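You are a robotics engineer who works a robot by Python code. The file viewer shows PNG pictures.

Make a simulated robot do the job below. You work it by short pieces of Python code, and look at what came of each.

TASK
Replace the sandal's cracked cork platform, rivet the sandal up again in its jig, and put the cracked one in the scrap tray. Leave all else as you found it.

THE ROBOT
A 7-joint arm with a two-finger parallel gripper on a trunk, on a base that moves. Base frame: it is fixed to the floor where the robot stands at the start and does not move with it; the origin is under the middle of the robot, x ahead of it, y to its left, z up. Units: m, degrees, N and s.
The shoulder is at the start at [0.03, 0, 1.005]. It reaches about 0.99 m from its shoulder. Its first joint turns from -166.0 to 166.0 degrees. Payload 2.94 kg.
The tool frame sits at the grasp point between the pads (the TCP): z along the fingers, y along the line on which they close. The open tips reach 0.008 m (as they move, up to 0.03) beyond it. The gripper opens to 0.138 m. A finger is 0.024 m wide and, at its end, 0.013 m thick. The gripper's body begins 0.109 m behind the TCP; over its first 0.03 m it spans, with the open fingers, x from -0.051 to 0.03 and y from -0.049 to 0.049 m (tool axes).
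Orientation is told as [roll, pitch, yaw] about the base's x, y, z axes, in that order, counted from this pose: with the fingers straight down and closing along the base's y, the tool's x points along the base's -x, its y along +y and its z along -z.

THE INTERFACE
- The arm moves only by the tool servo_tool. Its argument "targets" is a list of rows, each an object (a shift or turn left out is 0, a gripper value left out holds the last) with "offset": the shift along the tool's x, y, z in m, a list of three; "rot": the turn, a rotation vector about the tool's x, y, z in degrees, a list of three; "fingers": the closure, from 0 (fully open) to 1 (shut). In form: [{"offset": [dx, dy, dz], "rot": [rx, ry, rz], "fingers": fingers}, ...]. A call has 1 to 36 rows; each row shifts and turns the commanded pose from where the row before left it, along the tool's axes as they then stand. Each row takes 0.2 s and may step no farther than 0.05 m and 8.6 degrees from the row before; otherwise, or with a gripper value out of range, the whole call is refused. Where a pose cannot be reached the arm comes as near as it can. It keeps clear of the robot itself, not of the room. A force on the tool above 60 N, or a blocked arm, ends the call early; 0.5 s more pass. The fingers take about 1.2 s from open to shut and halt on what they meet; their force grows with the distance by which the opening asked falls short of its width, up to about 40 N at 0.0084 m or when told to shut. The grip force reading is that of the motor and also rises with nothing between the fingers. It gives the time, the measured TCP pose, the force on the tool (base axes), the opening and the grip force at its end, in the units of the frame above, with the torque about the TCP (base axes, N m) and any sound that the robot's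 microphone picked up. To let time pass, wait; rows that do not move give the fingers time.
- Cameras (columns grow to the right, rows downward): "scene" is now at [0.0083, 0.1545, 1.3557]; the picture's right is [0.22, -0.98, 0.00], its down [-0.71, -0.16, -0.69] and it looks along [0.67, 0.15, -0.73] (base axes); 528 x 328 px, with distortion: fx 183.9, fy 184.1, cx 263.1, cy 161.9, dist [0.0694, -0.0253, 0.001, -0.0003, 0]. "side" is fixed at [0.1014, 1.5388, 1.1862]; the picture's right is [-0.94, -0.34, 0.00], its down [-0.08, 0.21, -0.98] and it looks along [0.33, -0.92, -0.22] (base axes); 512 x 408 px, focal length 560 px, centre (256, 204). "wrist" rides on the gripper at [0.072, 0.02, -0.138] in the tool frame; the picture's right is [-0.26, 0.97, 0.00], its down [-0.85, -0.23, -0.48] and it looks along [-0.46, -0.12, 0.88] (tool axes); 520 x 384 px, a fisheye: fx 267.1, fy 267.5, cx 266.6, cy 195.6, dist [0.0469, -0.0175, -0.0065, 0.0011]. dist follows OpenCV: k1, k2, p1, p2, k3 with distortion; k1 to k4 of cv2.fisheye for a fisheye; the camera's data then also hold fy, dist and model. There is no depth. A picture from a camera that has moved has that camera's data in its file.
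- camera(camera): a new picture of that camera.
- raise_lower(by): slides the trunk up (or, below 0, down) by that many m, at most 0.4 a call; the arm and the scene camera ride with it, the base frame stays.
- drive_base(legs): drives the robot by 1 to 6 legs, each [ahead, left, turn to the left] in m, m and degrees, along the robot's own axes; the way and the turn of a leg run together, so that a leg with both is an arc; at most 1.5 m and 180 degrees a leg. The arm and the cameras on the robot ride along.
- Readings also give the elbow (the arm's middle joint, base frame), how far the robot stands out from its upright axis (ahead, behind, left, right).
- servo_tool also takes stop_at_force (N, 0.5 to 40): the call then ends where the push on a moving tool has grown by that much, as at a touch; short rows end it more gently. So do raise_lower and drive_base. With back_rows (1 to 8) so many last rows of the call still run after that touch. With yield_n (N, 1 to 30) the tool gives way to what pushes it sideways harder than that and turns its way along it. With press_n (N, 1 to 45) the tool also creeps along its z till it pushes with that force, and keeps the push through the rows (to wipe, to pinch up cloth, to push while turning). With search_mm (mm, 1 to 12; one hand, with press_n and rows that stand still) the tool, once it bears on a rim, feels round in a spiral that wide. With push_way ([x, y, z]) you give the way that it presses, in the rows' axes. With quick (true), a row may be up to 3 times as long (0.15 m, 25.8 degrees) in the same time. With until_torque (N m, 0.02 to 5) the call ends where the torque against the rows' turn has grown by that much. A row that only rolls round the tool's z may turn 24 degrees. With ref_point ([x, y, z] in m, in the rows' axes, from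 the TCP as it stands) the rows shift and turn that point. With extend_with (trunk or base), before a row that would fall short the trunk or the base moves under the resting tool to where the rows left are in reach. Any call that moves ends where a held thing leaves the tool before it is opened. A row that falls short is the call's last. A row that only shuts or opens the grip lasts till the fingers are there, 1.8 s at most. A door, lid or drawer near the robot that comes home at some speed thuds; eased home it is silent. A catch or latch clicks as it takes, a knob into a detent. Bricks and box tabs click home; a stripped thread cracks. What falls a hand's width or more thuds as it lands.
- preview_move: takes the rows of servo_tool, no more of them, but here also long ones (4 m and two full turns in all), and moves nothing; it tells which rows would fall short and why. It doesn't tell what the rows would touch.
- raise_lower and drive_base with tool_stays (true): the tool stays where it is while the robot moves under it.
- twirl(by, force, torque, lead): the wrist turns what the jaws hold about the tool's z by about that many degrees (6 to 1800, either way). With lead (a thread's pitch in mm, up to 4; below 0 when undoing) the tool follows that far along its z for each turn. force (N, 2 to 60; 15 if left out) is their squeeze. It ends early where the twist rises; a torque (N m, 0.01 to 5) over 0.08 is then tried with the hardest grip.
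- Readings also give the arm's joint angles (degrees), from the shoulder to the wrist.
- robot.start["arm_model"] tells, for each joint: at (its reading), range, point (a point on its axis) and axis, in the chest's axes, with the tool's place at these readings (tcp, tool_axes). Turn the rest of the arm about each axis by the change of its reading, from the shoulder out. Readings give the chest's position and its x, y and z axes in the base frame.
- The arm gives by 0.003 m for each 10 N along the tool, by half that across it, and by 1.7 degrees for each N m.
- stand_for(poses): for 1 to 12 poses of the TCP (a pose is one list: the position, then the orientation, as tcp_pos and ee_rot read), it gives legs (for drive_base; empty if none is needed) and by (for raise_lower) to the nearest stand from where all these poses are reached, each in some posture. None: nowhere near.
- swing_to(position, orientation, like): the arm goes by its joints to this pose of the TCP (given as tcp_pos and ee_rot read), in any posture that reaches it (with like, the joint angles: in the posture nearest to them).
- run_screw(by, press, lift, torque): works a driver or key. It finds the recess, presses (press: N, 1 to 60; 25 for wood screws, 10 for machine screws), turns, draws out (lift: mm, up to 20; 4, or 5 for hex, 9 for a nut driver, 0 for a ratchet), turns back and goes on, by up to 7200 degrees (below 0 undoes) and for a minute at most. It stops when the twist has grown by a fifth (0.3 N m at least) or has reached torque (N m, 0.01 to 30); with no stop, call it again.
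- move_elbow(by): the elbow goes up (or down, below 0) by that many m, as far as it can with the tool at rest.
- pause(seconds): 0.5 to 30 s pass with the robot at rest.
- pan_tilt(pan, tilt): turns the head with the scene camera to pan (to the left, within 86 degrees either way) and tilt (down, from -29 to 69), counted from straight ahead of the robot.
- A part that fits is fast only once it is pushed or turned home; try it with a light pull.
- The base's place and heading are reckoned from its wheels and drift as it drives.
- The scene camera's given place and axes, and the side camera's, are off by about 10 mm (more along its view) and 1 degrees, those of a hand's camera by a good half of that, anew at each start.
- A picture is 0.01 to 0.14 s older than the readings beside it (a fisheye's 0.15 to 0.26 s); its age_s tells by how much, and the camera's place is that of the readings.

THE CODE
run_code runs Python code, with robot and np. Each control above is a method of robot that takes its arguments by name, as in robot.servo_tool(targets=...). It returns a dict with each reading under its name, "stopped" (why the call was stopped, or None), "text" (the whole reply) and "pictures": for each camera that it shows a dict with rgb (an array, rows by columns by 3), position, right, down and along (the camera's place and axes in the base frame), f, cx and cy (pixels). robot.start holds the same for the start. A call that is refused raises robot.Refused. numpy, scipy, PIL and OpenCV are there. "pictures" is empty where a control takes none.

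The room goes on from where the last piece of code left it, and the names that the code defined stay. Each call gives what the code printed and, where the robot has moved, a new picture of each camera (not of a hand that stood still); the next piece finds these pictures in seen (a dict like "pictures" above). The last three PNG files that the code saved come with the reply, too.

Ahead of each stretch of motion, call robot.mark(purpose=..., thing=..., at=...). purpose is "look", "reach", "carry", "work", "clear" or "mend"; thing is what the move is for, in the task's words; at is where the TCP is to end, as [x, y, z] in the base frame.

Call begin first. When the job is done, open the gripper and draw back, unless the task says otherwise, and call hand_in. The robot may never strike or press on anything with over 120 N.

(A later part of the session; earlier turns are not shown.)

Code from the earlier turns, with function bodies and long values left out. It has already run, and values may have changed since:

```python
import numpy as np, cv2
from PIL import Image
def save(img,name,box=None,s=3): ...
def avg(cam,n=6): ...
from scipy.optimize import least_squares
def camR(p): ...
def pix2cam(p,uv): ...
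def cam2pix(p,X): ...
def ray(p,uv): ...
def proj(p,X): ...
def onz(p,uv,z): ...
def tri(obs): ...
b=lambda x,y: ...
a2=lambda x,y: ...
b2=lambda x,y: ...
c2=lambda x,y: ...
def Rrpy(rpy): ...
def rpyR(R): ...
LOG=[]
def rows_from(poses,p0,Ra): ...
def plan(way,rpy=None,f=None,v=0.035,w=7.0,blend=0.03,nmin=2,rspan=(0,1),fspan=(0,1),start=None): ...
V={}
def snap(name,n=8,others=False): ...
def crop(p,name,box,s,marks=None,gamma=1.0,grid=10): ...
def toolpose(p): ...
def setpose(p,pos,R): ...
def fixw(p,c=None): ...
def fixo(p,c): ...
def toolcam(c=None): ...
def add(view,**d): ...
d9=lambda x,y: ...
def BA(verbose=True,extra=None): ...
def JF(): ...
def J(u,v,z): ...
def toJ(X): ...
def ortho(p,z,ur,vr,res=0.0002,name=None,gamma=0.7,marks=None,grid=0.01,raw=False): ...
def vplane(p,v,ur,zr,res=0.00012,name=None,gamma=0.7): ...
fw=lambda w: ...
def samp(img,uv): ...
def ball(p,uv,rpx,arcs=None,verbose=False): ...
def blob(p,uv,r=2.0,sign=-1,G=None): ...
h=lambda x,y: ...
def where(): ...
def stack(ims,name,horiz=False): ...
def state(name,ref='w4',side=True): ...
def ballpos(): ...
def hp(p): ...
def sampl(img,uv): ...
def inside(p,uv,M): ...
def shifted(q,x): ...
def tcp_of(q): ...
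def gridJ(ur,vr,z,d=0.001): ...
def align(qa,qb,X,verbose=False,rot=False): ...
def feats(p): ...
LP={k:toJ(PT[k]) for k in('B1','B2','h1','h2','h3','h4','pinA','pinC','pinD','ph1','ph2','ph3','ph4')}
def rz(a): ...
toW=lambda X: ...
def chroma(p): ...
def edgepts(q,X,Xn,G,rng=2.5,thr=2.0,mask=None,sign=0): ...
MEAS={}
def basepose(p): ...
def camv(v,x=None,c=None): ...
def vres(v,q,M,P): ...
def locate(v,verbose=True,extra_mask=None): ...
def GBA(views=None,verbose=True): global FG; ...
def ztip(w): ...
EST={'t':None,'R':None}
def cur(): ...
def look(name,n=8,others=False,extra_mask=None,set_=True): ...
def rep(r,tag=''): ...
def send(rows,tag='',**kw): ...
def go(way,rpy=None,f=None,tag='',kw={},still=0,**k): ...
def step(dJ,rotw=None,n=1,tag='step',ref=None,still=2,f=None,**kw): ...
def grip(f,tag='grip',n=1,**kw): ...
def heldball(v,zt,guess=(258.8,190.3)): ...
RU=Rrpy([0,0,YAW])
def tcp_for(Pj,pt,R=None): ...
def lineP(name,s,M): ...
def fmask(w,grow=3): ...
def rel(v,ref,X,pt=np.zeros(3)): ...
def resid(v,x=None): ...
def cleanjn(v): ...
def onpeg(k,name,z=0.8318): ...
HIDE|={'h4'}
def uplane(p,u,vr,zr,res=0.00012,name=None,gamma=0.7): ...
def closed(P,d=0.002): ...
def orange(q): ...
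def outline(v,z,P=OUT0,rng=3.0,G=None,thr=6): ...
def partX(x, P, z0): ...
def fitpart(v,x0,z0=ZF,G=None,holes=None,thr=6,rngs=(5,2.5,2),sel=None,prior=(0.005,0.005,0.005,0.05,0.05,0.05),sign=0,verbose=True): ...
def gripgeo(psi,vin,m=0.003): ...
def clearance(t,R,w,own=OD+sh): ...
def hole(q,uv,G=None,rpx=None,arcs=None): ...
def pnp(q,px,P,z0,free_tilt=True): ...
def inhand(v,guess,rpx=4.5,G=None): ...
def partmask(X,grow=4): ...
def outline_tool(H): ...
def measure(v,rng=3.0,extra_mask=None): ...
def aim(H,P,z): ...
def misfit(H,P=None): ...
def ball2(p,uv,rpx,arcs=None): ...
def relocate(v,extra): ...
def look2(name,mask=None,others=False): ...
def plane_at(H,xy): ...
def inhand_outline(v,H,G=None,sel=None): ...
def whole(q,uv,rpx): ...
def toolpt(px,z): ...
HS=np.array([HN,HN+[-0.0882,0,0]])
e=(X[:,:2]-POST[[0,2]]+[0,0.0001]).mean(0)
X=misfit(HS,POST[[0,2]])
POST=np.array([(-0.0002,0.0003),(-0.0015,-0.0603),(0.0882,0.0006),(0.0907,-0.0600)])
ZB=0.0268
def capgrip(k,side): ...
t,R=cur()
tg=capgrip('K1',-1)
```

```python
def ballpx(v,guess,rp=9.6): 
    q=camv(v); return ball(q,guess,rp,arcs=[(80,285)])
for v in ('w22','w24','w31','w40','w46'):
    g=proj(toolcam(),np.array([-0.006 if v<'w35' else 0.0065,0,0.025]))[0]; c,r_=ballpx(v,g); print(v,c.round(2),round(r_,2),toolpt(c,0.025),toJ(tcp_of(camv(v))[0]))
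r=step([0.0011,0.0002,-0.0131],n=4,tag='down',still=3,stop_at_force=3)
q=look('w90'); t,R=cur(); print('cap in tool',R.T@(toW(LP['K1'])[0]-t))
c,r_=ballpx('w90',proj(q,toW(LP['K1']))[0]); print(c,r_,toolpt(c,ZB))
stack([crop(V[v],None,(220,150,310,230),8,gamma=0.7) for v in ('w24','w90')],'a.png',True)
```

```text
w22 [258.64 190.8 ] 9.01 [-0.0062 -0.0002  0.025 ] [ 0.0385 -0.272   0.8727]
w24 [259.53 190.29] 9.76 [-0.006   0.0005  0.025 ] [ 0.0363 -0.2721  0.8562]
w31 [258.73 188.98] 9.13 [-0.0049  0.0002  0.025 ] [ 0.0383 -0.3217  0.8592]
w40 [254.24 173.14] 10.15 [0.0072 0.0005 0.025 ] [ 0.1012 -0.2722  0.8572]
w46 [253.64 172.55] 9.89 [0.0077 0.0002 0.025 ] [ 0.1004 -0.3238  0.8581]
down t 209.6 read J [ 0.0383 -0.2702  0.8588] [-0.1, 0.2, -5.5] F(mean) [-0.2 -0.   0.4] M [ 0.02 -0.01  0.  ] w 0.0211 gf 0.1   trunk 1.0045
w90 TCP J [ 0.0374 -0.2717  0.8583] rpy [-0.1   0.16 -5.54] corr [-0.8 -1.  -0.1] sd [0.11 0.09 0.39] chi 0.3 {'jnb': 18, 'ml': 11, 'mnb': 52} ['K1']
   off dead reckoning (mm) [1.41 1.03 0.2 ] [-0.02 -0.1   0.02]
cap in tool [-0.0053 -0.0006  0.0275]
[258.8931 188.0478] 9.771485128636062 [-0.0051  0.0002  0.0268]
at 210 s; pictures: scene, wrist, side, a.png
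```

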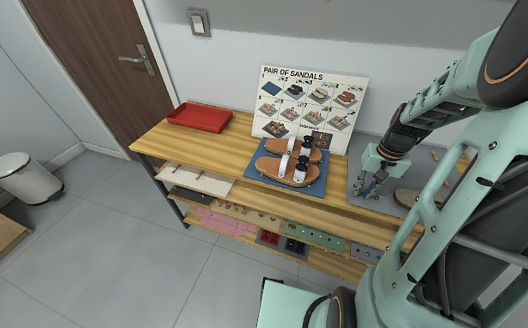

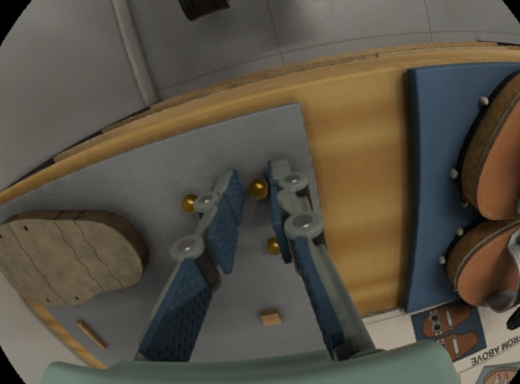

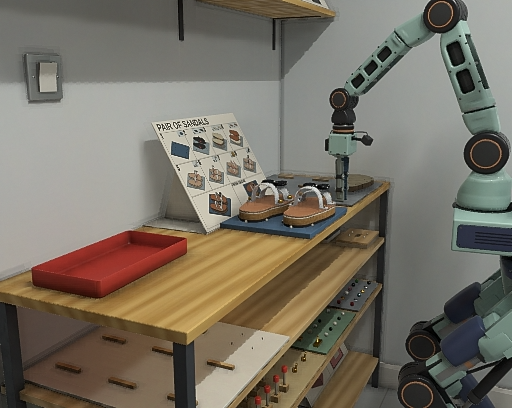

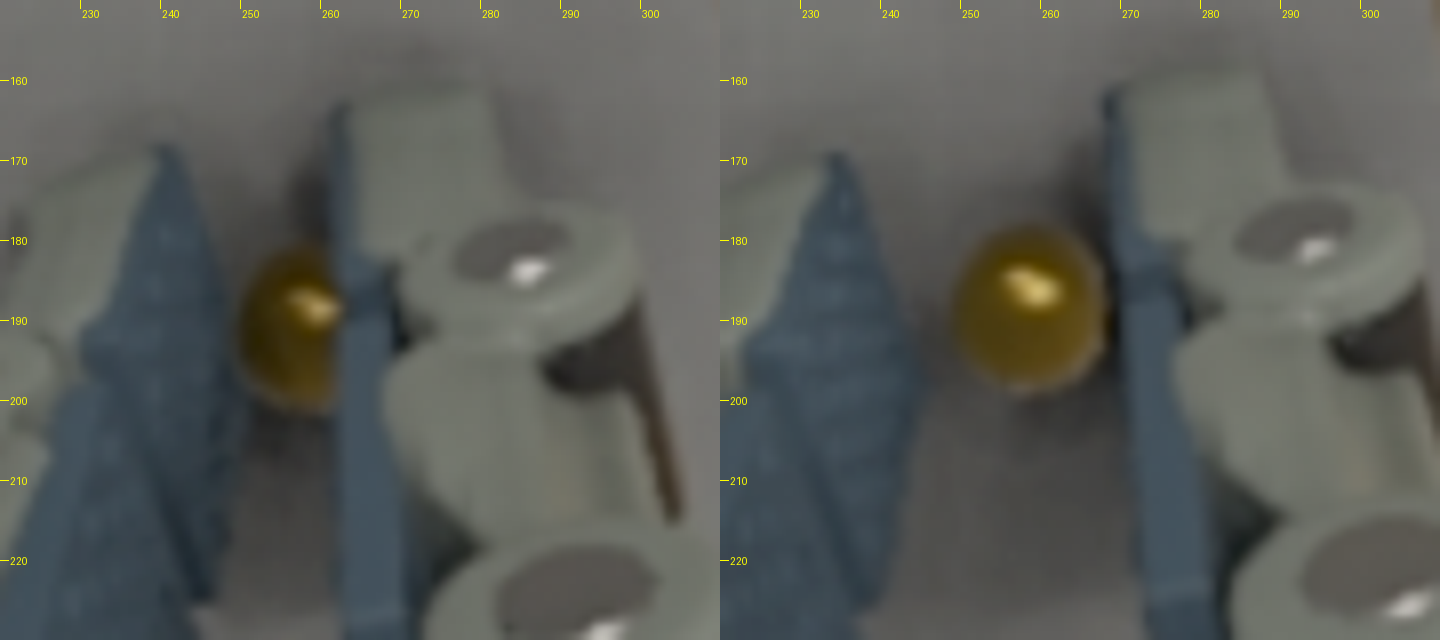

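```python
def ballfix(v,guess,rp,arcs=((70,290),)):
    p=V[v]; q=camv(v); I=p['rgb'].astype(float)+3; B=500*I[...,2]/I.sum(2); c=np.array(guess,float)
    for it in range(3):
        E=[]
        for a in np.arange(0,360,6):
            if not any(lo<=a<=hi for lo,hi in arcs): continue
            d=np.array([np.cos(np.radians(a)),np.sin(np.radians(a))]); rr=np.arange(rp-2.5,rp+2.5,0.1); g=np.gradient(samp(B,c+rr[:,None]*d)); i=g.argmax()
            if 0<i<len(rr)-1: E.append(c+rr[i]*d)
        Dn=pix2cam(q,np.array(E))
        s=least_squares(lambda x:np.r_[np.arccos(Dn@pix2cam(q,x[:2])[0])*q['f']-x[2],(x[2]-rp)*3],[*c,rp],loss='soft_l1',f_scale=0.2); c=s.x[:2]
    return c,s.x[2]
c0,r0=ballfix('w90',(258.9,188),9.6,arcs=((0,360),)); c1,r1=ballfix('w90',c0,r0); print('open',c0,r0,c1,r1); RB=r0
zb=0.0273; BT=toolpt(c0,zb); print(BT)
r=send([{'fingers':fw(0.012)},{'fingers':1.0},{}],'grip cap'); HIDE.add('K1')
tg=J(*POST[0],0.8715)-RU@BT
robot.mark(purpose='carry',thing='rivet cap 1',at=[float(x) for x in tg])
t,R=cur()
r=go([t+[0,0,0.045],J(-0.010,-0.15,0.935),tg+[-0.003,0,0.04],tg+[0,0,0.017]],RU,tag='carry cap',blend=0.02,v=0.033,still=3)
q=look('w91',others=True)
c,r_=ballfix('w91',c0,RB); print('held',c,r_,toolpt(c,zb))
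crop(V['w91'],'a.png',(200,130,320,230),10,gamma=0.7,marks=proj(q,toW(np.array([[*POST[0],0.867],[*POST[0],0.8712]]))))
crop(V['w91'],'b.png',(0,0,520,384),2,gamma=0.8,grid=0)
```

```text
open [259.4068 188.5004] 9.544952045561768 [259.0185 188.4584] 9.351646841743275
[-0.0058  0.0004  0.0273]
grip cap t 210.8 read J [ 0.0383 -0.2703  0.8588] [-0.1, 0.2, -5.5] F(mean) [-0.1  0.1  0.2] M [-0.02 -0.    0.01] w 0.0129 gf 33.6   trunk 1.0045
carry cap t 214.1 read J [-0.0037 -0.0004  0.9136] [-0.1, 0.2, -5.5] F(mean) [ 0.1  0.1 -0.3] M [-0.    0.02  0.03] w 0.0129 gf 34.2   trunk 1.0045
w91 TCP J [-0.0049 -0.0002  0.914 ] rpy [-0.12  0.17 -5.53] corr [-0.2  0.3  0.1] sd [0.13 0.2  0.18] chi 0.24 {'jl': 35, 'jr': 21, 'jnb': 48} ['pinA', 'pinD', 'K3', 'K2', 'K4']
   off dead reckoning (mm) [ 1.12 -0.05 -1.82] [-0.11  0.18  0.18]
held [259.1305 188.7567] 9.224759268660991 [-0.0059  0.0002  0.0273]
at 214 s; pictures: scene, wrist, side, a.png, b.png
```

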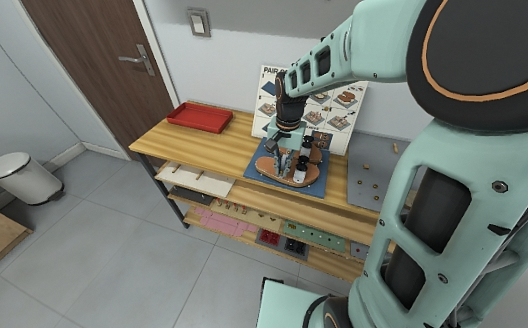

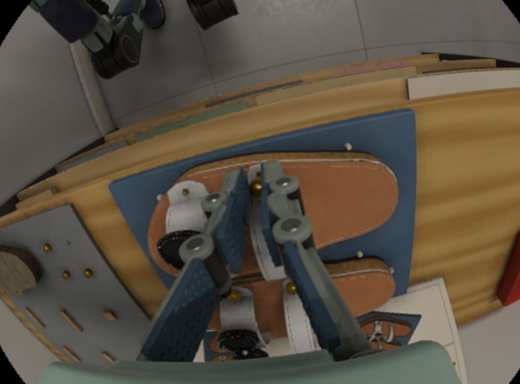

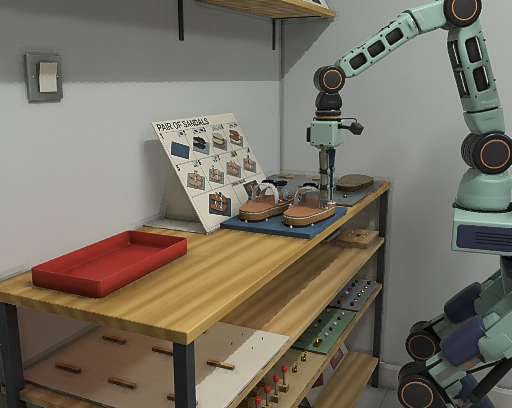

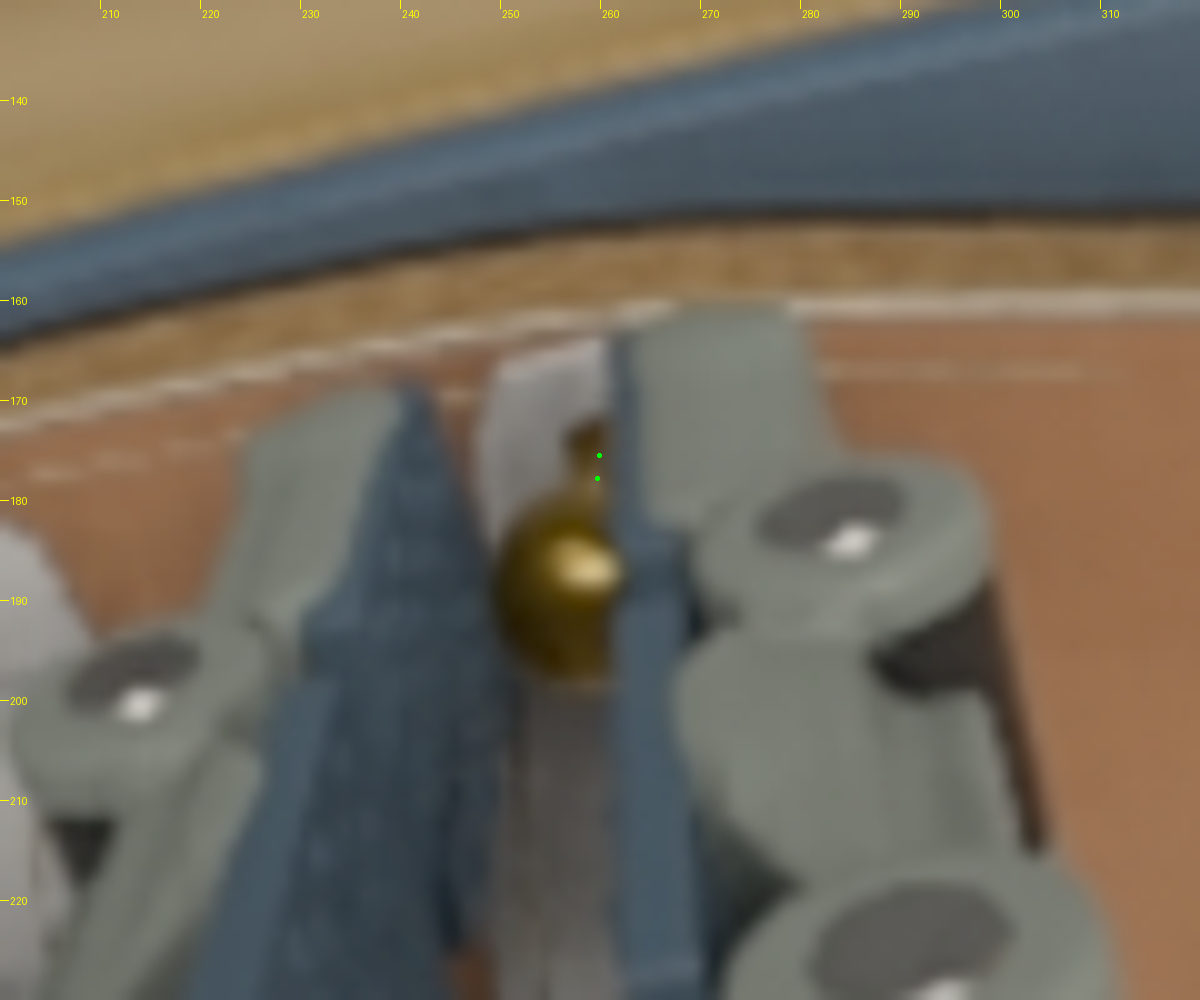

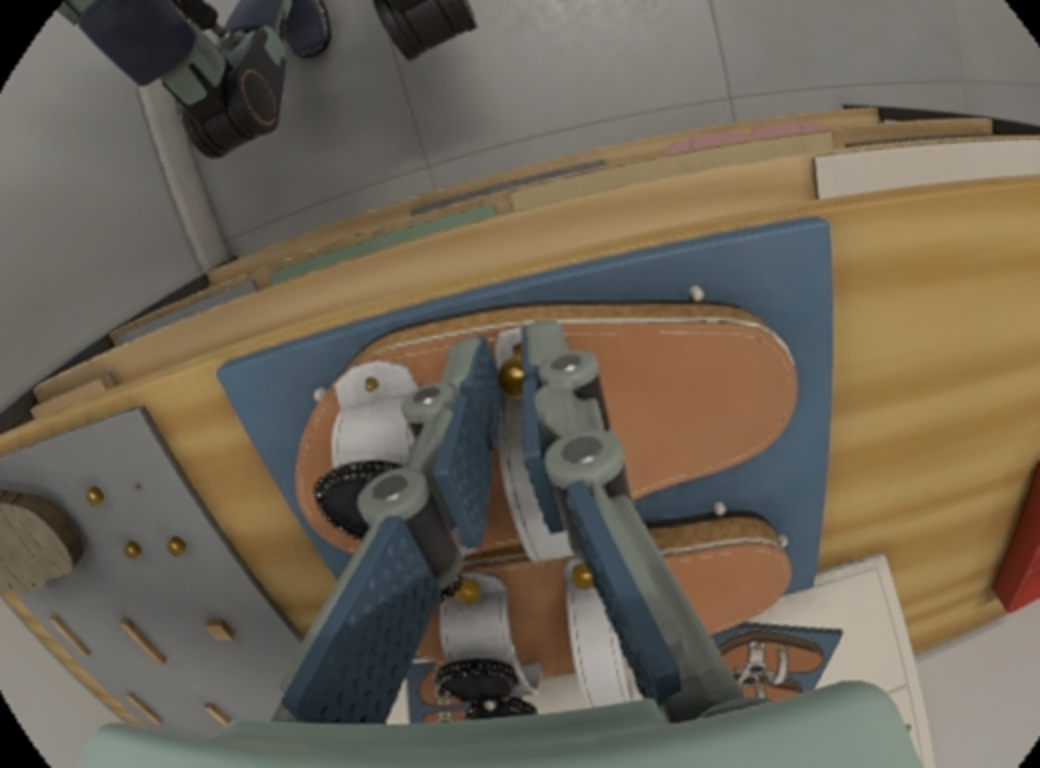

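```python
def capmis(i):
    t,R=cur(); X=toJ(t+R@BT); e=X[:2]-POST[i]; print('cap minus post (mm)',(e*1000).round(2),'centre z',X[2].round(4)); return e,X[2]
BT=np.array([-0.0058,0.0003,0.0273]); e,z=capmis(0)
r=step([-0.0006,0,0.8782-z],n=3,tag='ease down',still=3,stop_at_force=3)
q=look('w92'); e,z=capmis(0)
```

```text
cap minus post (mm) [ 1.02 -0.21] centre z 0.8867
ease down t 215.5 read J [-0.0049 -0.0008  0.9043] [-0.1, 0.2, -5.5] F(mean) [-0.2 -0.2  0. ] M [-0.    0.01  0.  ] w 0.0129 gf 33.9   trunk 1.0045
w92 TCP J [-0.0049 -0.      0.9047] rpy [-0.17  0.22 -5.57] corr [-0.4  0.4  0.5] sd [0.12 0.18 0.16] chi 0.28 {'jl': 35, 'jr': 21, 'jnb': 48} ['pinA', 'pinD', 'K3', 'K2', 'K4']
   off dead reckoning (mm) [ 0.62  0.12 -0.81] [-0.04  0.06 -0.05]
cap minus post (mm) [ 1.01 -0.12] centre z 0.8774
at 216 s; pictures: scene, wrist, side
```

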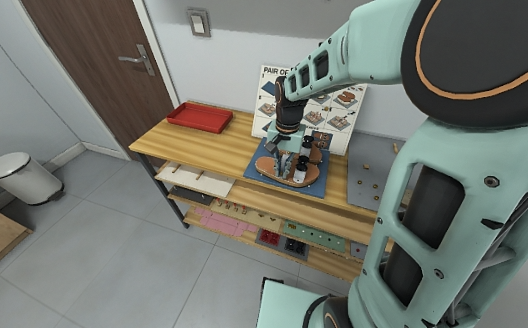

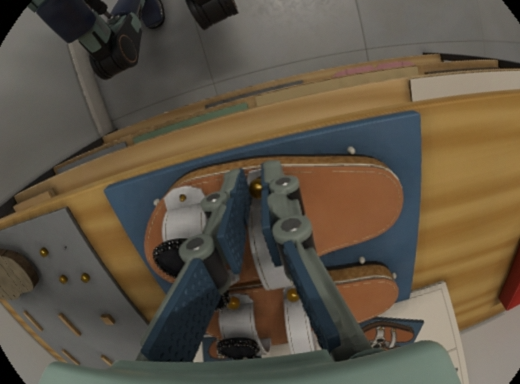

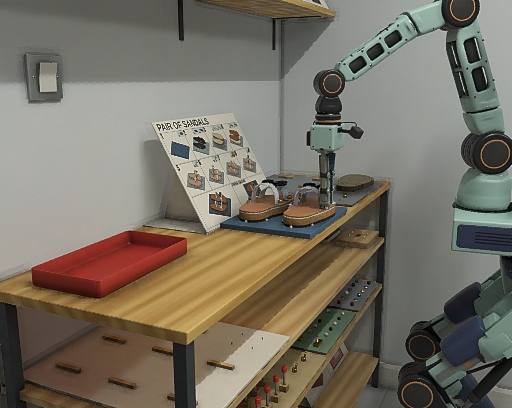

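```python
robot.mark(purpose='work',thing='rivet cap 1',at=[float(x) for x in J(*POST[0],0.8715)-RU@BT])
t,R=cur()
r=go([t+JF()@[-0.0008,0,0],t+JF()@[-0.0008,0,-0.009]],None,tag='onto post',v=0.0013,blend=0.0002,kw=dict(stop_at_force=7))
q=look('w93'); e,z=capmis(0); c,r_=ballfix('w93',c0,RB); print('held',c,r_)
print(r['text'])
```

```text
onto post t 217.7 read J [-0.0053  0.0002  0.8971] [-0.1, 0.1, -5.5] F [ 3.1 -0.6  1.2] M [ 0.05 -0.09 -0.01] w 0.0129 gf 34.4   trunk 1.0045
w93 TCP J [-0.0052  0.0002  0.8976] rpy [-0.06  0.06 -5.55] corr [ 0.2 -0.3  0.4] sd [0.12 0.17 0.16] chi 0.26 {'jl': 35, 'jr': 21, 'jnb': 48} ['pinA', 'pinD', 'K3', 'K2', 'K4']
   off dead reckoning (mm) [0.47 0.24 1.9 ] [ 0.09 -0.17  0.02]
cap minus post (mm) [0.76 0.18] centre z 0.8703
held [259.2266 188.7835] 9.367022136829272
time_s: 217.7
tcp_pos: [0.4057, 0.1767, 0.8971]
ee_rot: [-0.1, 0.1, -5.5]
wrist_force: [3.0, -0.9, 1.2]
moment: [0.04, -0.09, -0.01]
grip_width: 0.0129
grasp_force: 34.4
joint angles: [-18.0, 12.9, 8.2, 113.6, -2.3, 53.7, 32.9]
elbow: [0.1366, 0.041, 1.3515]
joints allow a turn about the tool's z of: [150.0, -260.0]
trunk travel left (down, up): [-0.226, 0.228]
robot x, y, heading: [-0.0021, -0.0021, 0.0]
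stands out: [0.458, 0.283, 0.283, 0.283]
chest position: [-0.0004, -0.0001, 1.0045]
chest axes: [[1.0, 0.0, -0.0002], [0.0, 1.0, 0.0], [0.0002, 0.0, 1.0]]
head pan, tilt: [12.4, 46.6]
at 218 s; pictures: scene, wrist, side
```

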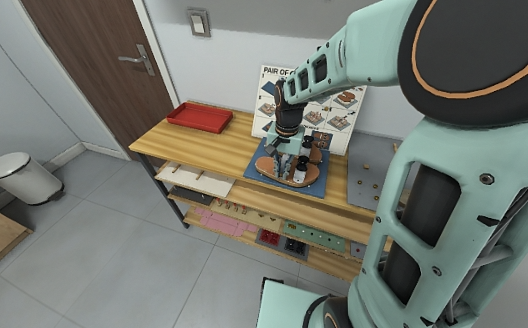

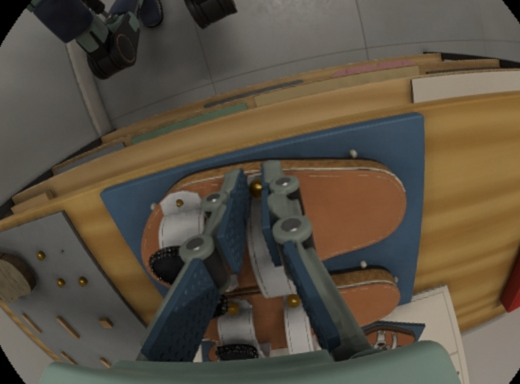

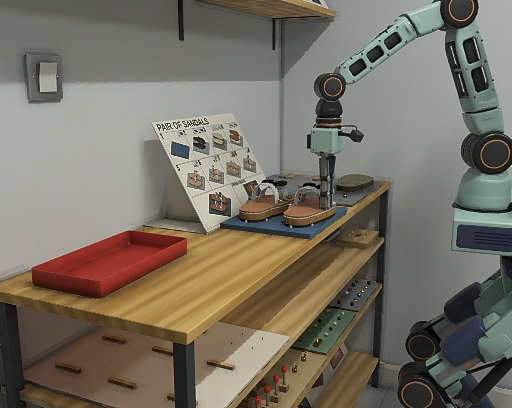

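```python
r=step([0.0008,0,-0.007],n=7,tag='press',still=2,stop_at_force=20)
q=look('w94'); e,z=capmis(0); c,r_=ballfix('w94',c0,RB); print('held',c,r_)
print(r['text'])
```

```text
press t 219.7 read J [-0.0053 -0.0003  0.8948] [0.0, -0.2, -5.6] F(mean) [ 1.6 -0.  11.8] M [ 0.01 -0.07 -0.06] w 0.0129 gf 34.1  ['heard: snap'] trunk 1.0054
w94 TCP J [-0.0052  0.0001  0.8962] rpy [-0.01 -0.09 -5.55] corr [0.4 0.2 1. ] sd [0.12 0.16 0.16] chi 0.24 {'jl': 35, 'jr': 21, 'jnb': 48} ['pinA', 'pinD', 'K3', 'K2', 'K4']
   off dead reckoning (mm) [-0.81 -0.11  5.61] [ 0.04 -0.15  0.  ]
cap minus post (mm) [0.81 0.09] centre z 0.8689
held [259.0333 188.757 ] 9.274706402191711
time_s: 219.7
tcp_pos: [0.4057, 0.1762, 0.8948]
ee_rot: [0.0, -0.2, -5.6]
wrist_force: [1.6, -0.9, 12.4]
mean force: [1.61, -0.18, 11.83]
moment: [0.0, -0.07, -0.06]
grip_width: 0.0129
grasp_force: 34.1
joint angles: [-18.0, 13.0, 8.2, 113.7, -2.4, 53.4, 32.9]
elbow: [0.137, 0.0399, 1.3472]
joints allow a turn about the tool's z of: [150.0, -260.0]
trunk travel left (down, up): [-0.226, 0.228]
robot x, y, heading: [-0.0021, -0.0021, 0.0]
stands out: [0.458, 0.283, 0.283, 0.283]
chest position: [-0.0008, -0.0005, 1.0054]
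chest axes: [[1.0, 0.0, 0.0007], [0.0, 1.0, 0.0004], [-0.0007, -0.0004, 1.0]]
head pan, tilt: [12.4, 46.6]
heard: snap
at 220 s; pictures: scene, wrist, side
```

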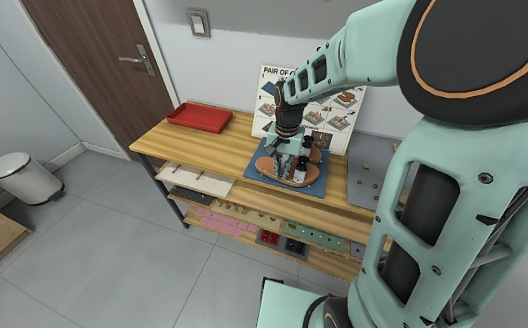

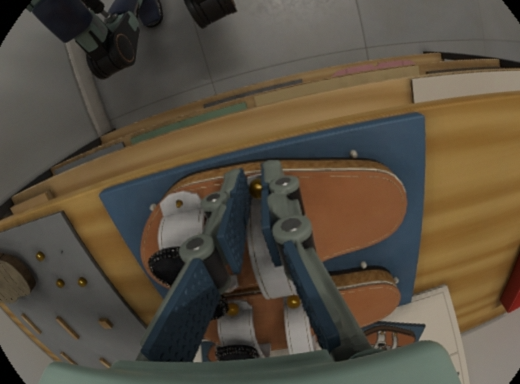

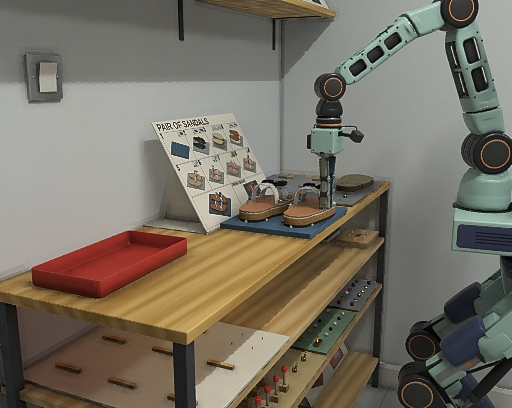

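```python
r=step([-0.0002,0,0.0108],n=4,tag='unload and tug',still=4,stop_at_force=25)
q=look('w95',others=True); e,z=capmis(0); c,r_=ballfix('w95',c0,RB); print('held',c,r_)
stack([crop(V[v],None,(150,135,420,230),5,gamma=0.7) for v in ('w93','w95')],'a.png')
```

```text
unload and tug t 221.6 read J [-0.005   0.0006  0.8976] [0.1, 0.1, -5.5] F(mean) [ 4.1  0.7 -6.2] M [ 0.1  -0.01  0.02] w 0.0129 gf 34.3   trunk 1.0053
w95 TCP J [-0.0049 -0.0002  0.8978] rpy [-0.03  0.11 -5.51] corr [-0.1 -0.3 -0.2] sd [0.12 0.17 0.16] chi 0.25 {'jl': 35, 'jr': 21, 'jnb': 48} ['pinA', 'pinD', 'K3', 'K2', 'K4']
   off dead reckoning (mm) [ 0.58 -0.26 -9.2 ] [-0.    0.2   0.04]
cap minus post (mm) [ 1.1  -0.17] centre z 0.8705
held [259.0087 188.739 ] 9.187142785571364
at 222 s; pictures: scene, wrist, side, a.png
```

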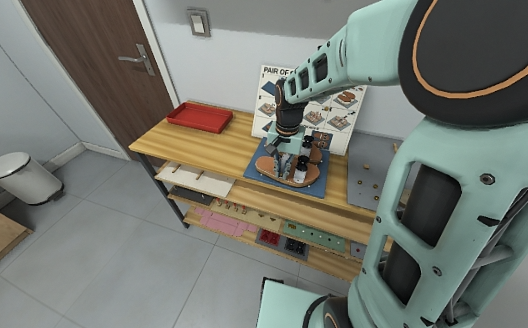

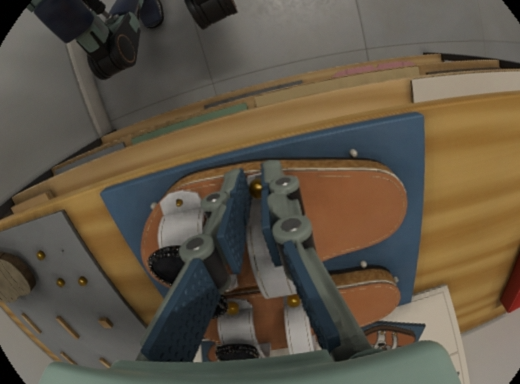

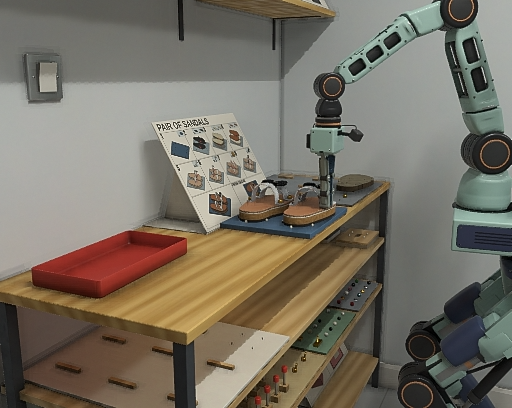

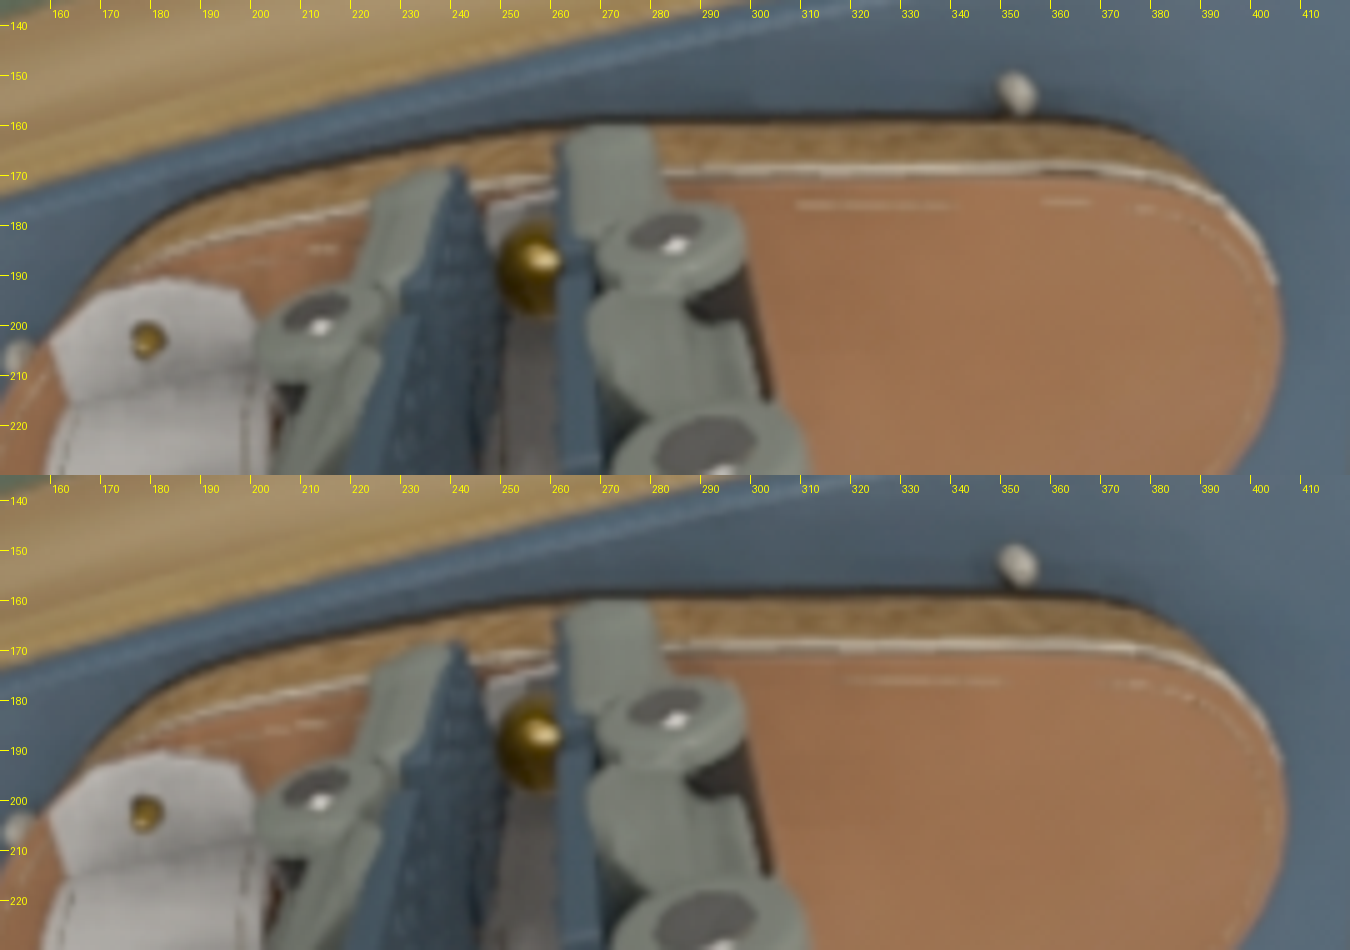

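```python
for tag,r_ in LOG:
    if 'heard' in r_['text']: print(tag,r_['time_s'],[l for l in r_['text'].split('\n') if 'heard' in l],r_['wrist_force'])
t,R=cur()
robot.mark(purpose='clear',thing='rivet cap 1',at=[float(x) for x in t+[0,0,0.03]])
r=send([{'offset':[0,0,0.002],'fingers':fw(0.016)},{'fingers':fw(0.021)}],'release')
EST['t']=t+JF()@[-0.001,0,0.0005]; t,R=cur()
tg=capgrip('K3',-1)
robot.mark(purpose='reach',thing='rivet cap 2',at=[float(x) for x in tg])
r=go([t+JF()@[-0.003,0,0.035],J(-0.010,-0.15,0.932),tg+[0,0,0.06],tg+[0,0,0.012]],RU,tag='to cap 2',blend=0.02,v=0.035,still=3)
q=look('w96',others=True); print('to go',(tg-cur()[0])@JF())
crop(V['w96'],'a.png',(0,0,520,384),2,gamma=0.8,grid=20)
crop(V['w96']['D'],'c.png',(270,175,350,235),14,gamma=0.7,grid=0)
```

```text
lean22 19.1 ['heard: pop'] [-0.8, -1.6, 4.9]
lean22 47.1 ['heard: pop'] [-0.9, -0.4, 2.5]
lean17 66.9 ['heard: pop'] [2.1, -2.5, 2.2]
lean15 83.5 ['heard: pop'] [3.0, -0.6, 2.2]
press 219.7 ['heard: snap'] [1.6, -0.9, 12.4]
release t 222.4 read J [-0.0048 -0.0002  0.9002] [0.0, 0.1, -5.9] F [-0.2 -0.5  0.9] M [ 0.   -0.01  0.01] w 0.0209 gf 0.1   trunk 1.005
to cap 2 t 225.9 read J [ 0.0329 -0.325   0.87  ] [-0.2, -0.1, -6.0] F(mean) [-0.2 -0.1 -0.4] M [0.03 0.02 0.01] w 0.0209 gf 0.0   trunk 1.0049
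w96 TCP J [ 0.0343 -0.3245  0.8707] rpy [-0.2   0.02 -5.95] corr [ 0.8 -0.3  0.8] sd [0.14 0.19 0.49] chi 0.36 {'jnb': 11, 'ml': 42, 'mnb': 52} ['K3', 'K2']
   off dead reckoning (mm) [-1.83 -1.11  1.13] [-0.19  0.04 -0.25]
to go [ 0.0018  0.0011 -0.0131]
at 226 s; pictures: scene, wrist, side, a.png, c.png
```

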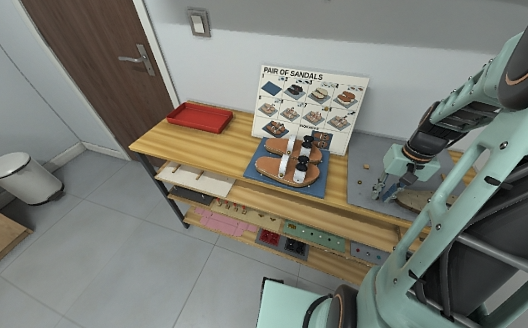

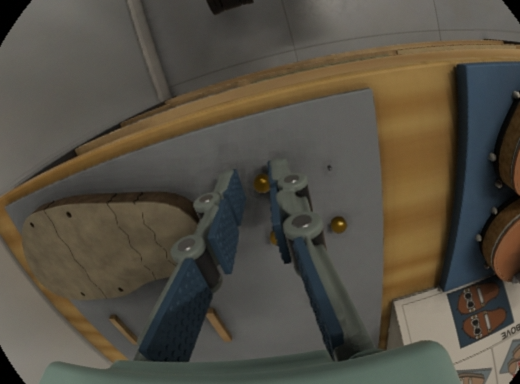

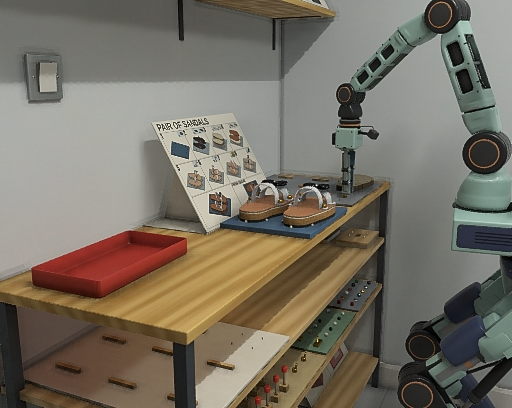

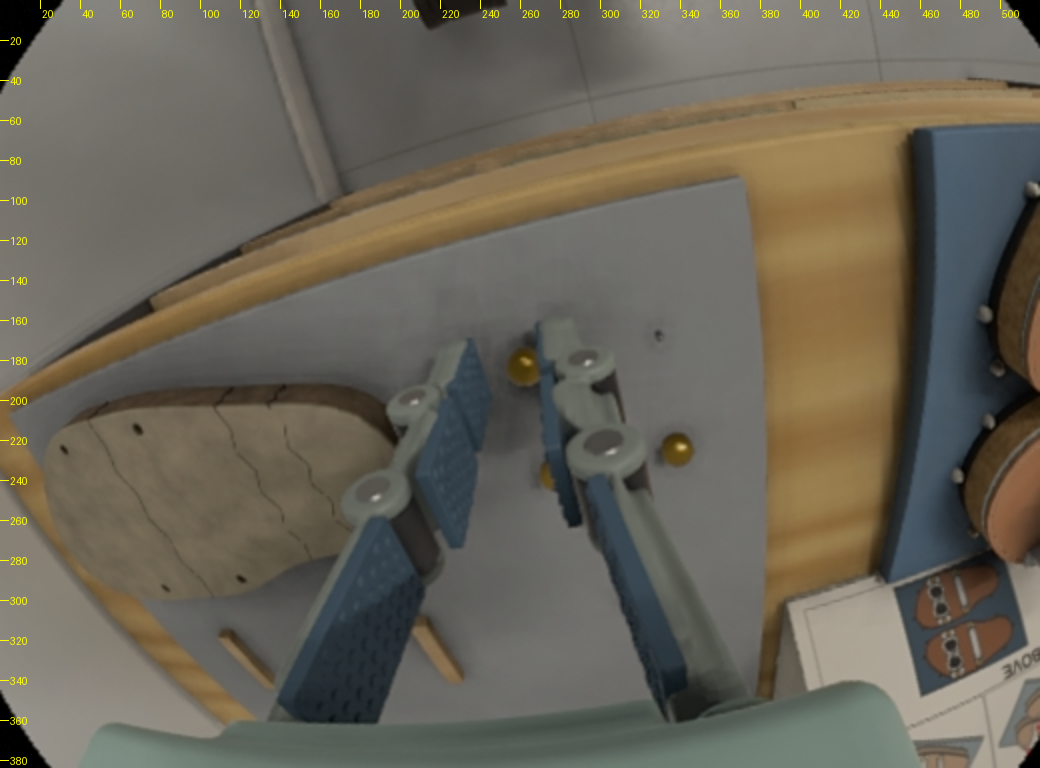

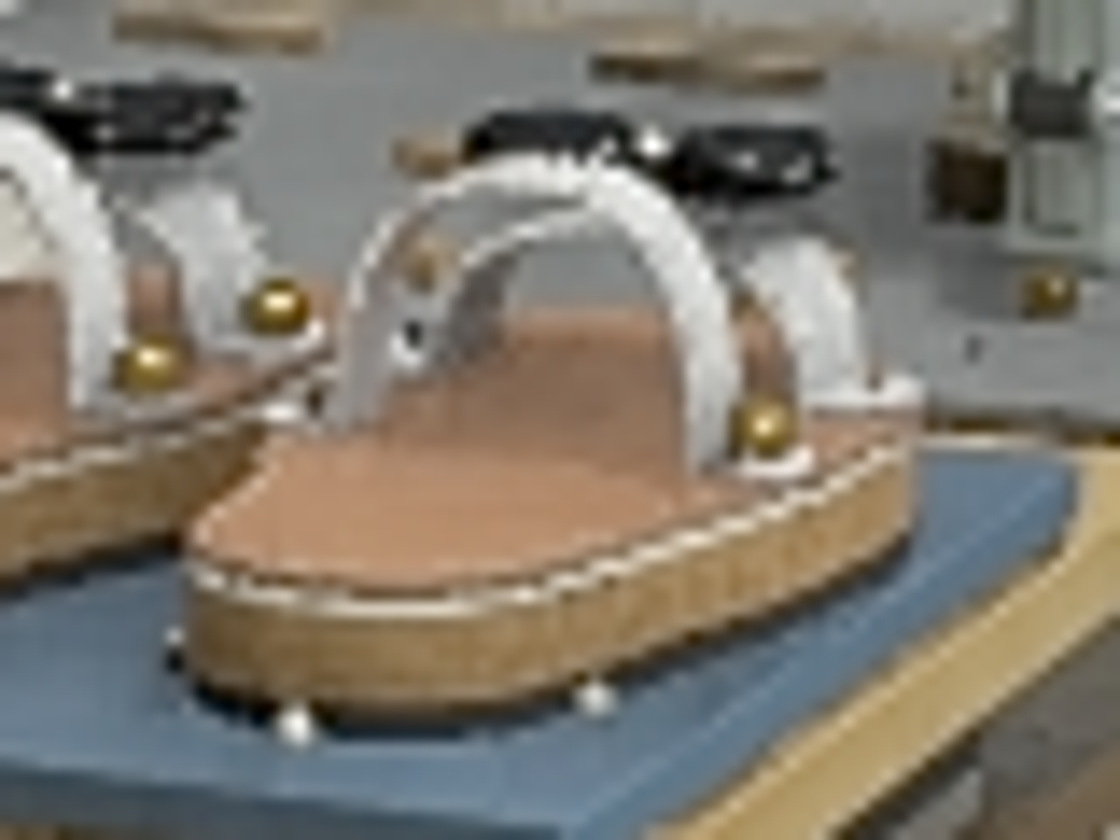

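```python
def takecap(k,name,d):
    global BT,c0
    r=step(d,n=4,tag='down',still=3,stop_at_force=3)
    q=look(name); t,R=cur(); p=R.T@(toW(LP[k])[0]-t); c0,r0=ballfix(name,proj(q,toW(LP[k]))[0],9.55 if p[0]<0 else 9.9,arcs=((0,360),)); zb=p[2]-0.0017; BT=toolpt(c0,zb); print('cap in tool by map',p,'px',c0,r0,'BT',BT)
    return abs(BT[1]-0.0003)<0.0009 and not r['stopped']
def carrycap(k,i,name,label,way):
    global BT
    r=send([{'fingers':fw(0.012)},{'fingers':1.0},{}],'grip cap'); HIDE.add(k); BT[1]=0.0003
    tg=J(*POST[i],0.8718)-RU@BT
    robot.mark(purpose='carry',thing=label,at=[float(x) for x in tg])
    t,R=cur(); r=go([t+[0,0,0.045]]+way(tg),RU,tag='carry cap',blend=0.02,v=0.033,still=3)
    q=look(name,others=True); c,r_=ballfix(name,c0,9.55 if BT[0]<0 else 9.9); print('held',c,r_,'before',c0); capmis(i)
    x0,y0=int(c0[0]),int(c0[1]); crop(V[name],'a.png',(x0-60,y0-55,x0+60,y0+45),10,gamma=0.7,marks=proj(q,toW(np.array([[*POST[i],0.867],[*POST[i],0.8712]]))))
if takecap('K3','w97',[0.0012,0.0004,-0.0127]):
    carrycap('K3',1,'w98','rivet cap 2',lambda tg:[J(-0.011,-0.16,0.935),tg+[-0.003,0,0.04],tg+[0,0,0.015]])
```

```text
down t 227.5 read J [ 0.0373 -0.323   0.8568] [-0.2, -0.1, -6.0] F(mean) [-0.3 -0.2  1.2] M [0.03 0.01 0.01] w 0.0209 gf 0.0   trunk 1.0049
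w97 TCP J [ 0.037  -0.3235  0.8573] rpy [-0.15 -0.09 -5.97] corr [-0.6 -0.3 -0.1] sd [0.1  0.12 0.25] chi 0.22 {'jnb': 9, 'ml': 42, 'mnb': 52} ['K3', 'K2']
   off dead reckoning (mm) [ 1.55  0.55 -0.74] [ 0.04 -0.12 -0.02]
cap in tool by map [-0.0052  0.0002  0.0265] px [259.9241 188.6298] 9.218494981601483 BT [-0.0047  0.0011  0.0248]
grip cap t 228.7 read J [ 0.037  -0.3227  0.8568] [-0.1, 0.0, -6.0] F(mean) [-0.3  0.   0.2] M [-0.01  0.02 -0.03] w 0.013 gf 35.0   trunk 1.0049
carry cap t 231.8 read J [-0.0107 -0.0625  0.9115] [-0.1, 0.0, -6.0] F(mean) [ 0.4 -0.  -0.3] M [-0.01 -0.02  0.02] w 0.013 gf 35.0   trunk 1.0049
w98 TCP J [-0.0095 -0.0609  0.912 ] rpy [-0.08 -0.03 -5.96] corr [1. 1. 1.] sd [0.13 0.18 0.15] chi 0.32 {'jl': 35, 'jr': 9, 'jnb': 48} ['B1', 'pinA', 'pinD', 'K2', 'K4']
   off dead reckoning (mm) [-3.25 -0.27  0.45] [-0.08 -0.02 -0.26]
held [259.1374 191.2732] 8.864066692867597 before [259.9241 188.6298]
cap minus post (mm) [-3.28 -0.32] centre z 0.8872
at 232 s; pictures: scene, wrist, side, a.png
```

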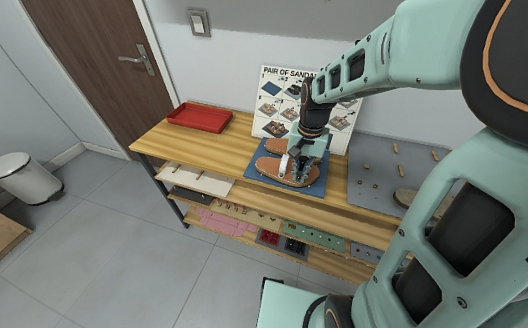

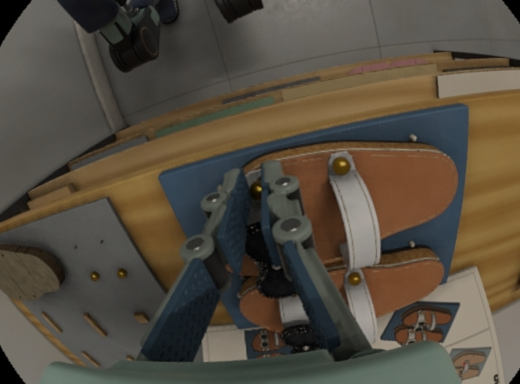

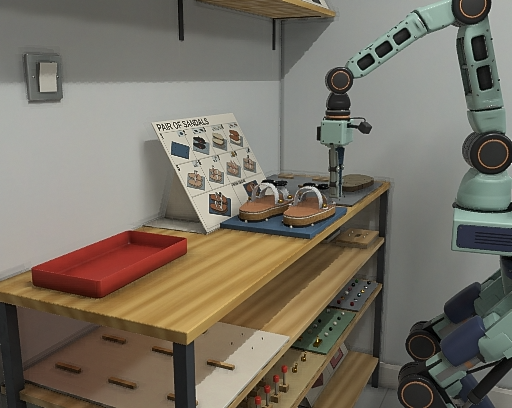

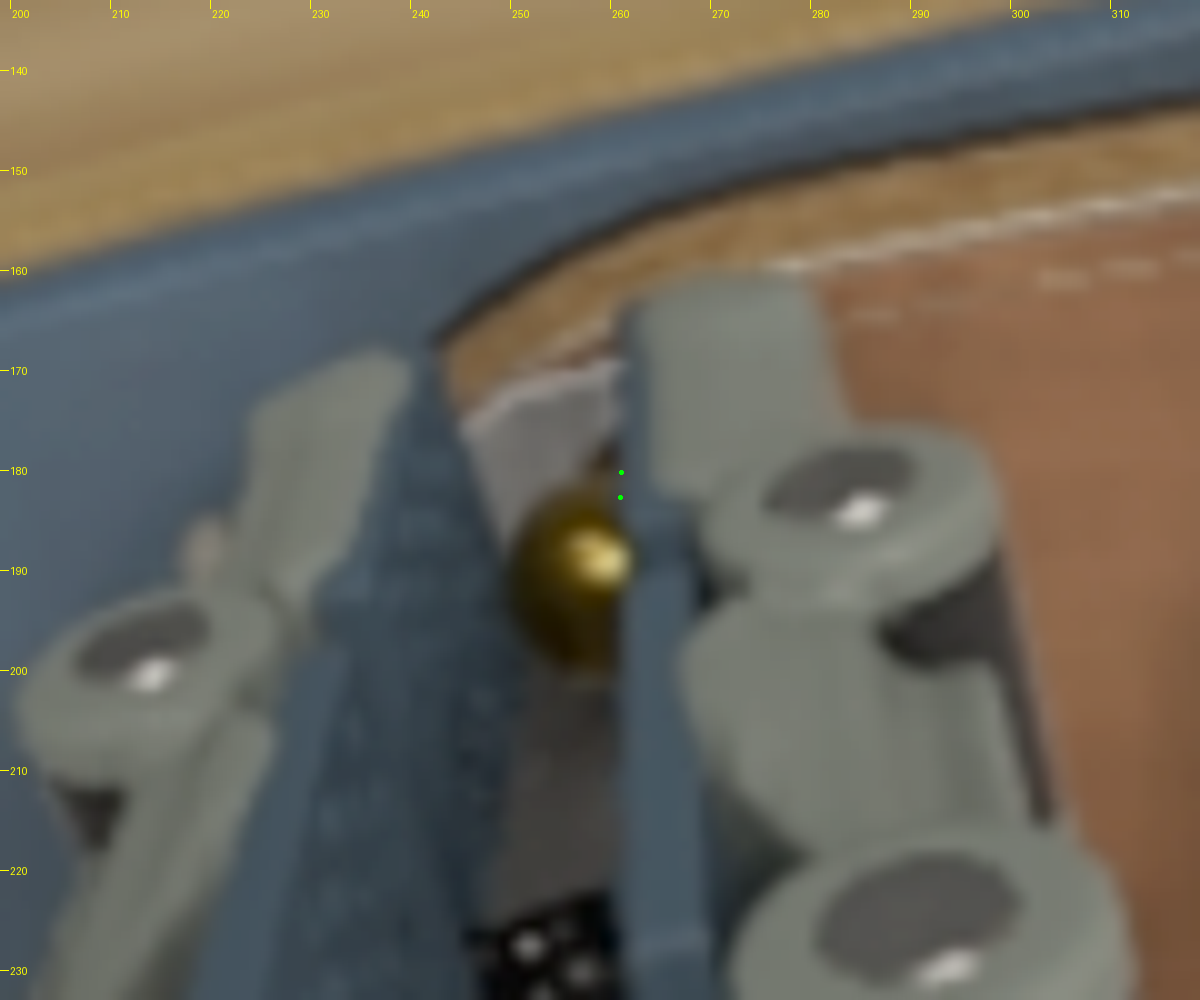

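```python
ims=[crop(V[v],None,(240,168,280,210),12,gamma=0.55) for v in ('w90','w91','w97','w98','w22','w31')]
W=Image.new('RGB',(3*482,2*506))
for i,im in enumerate(ims): W.paste(im,((i%3)*482,(i//3)*506))
W.save('a.png')
for v in ('w96','w97'):
    q=camv(v); c=MEAS[v]['P']['K3']; print(v,c,toJ(onz(q,c,0.8308)),ballfix(v,c,9.4,arcs=((0,360),)),ballfix(v,c,9.4,arcs=((60,300),)))
crop(V['w98']['D'],'c.png',(305,180,345,210),26,gamma=0.7,grid=0)
```

```text
w96 [262.6208 182.8375] [[ 0.0423 -0.3228  0.8308]] (array([262.6128, 183.0563]), np.float64(8.437416792621969)) (array([262.9603, 183.0505]), np.float64(8.679915932223185))
w97 [259.2476 188.3965] [[ 0.0424 -0.3232  0.8308]] (array([259.9119, 188.6309]), np.float64(9.211706290151984)) (array([259.8365, 188.5371]), np.float64(9.172530795208143))
at 232 s; pictures: a.png, c.png
```

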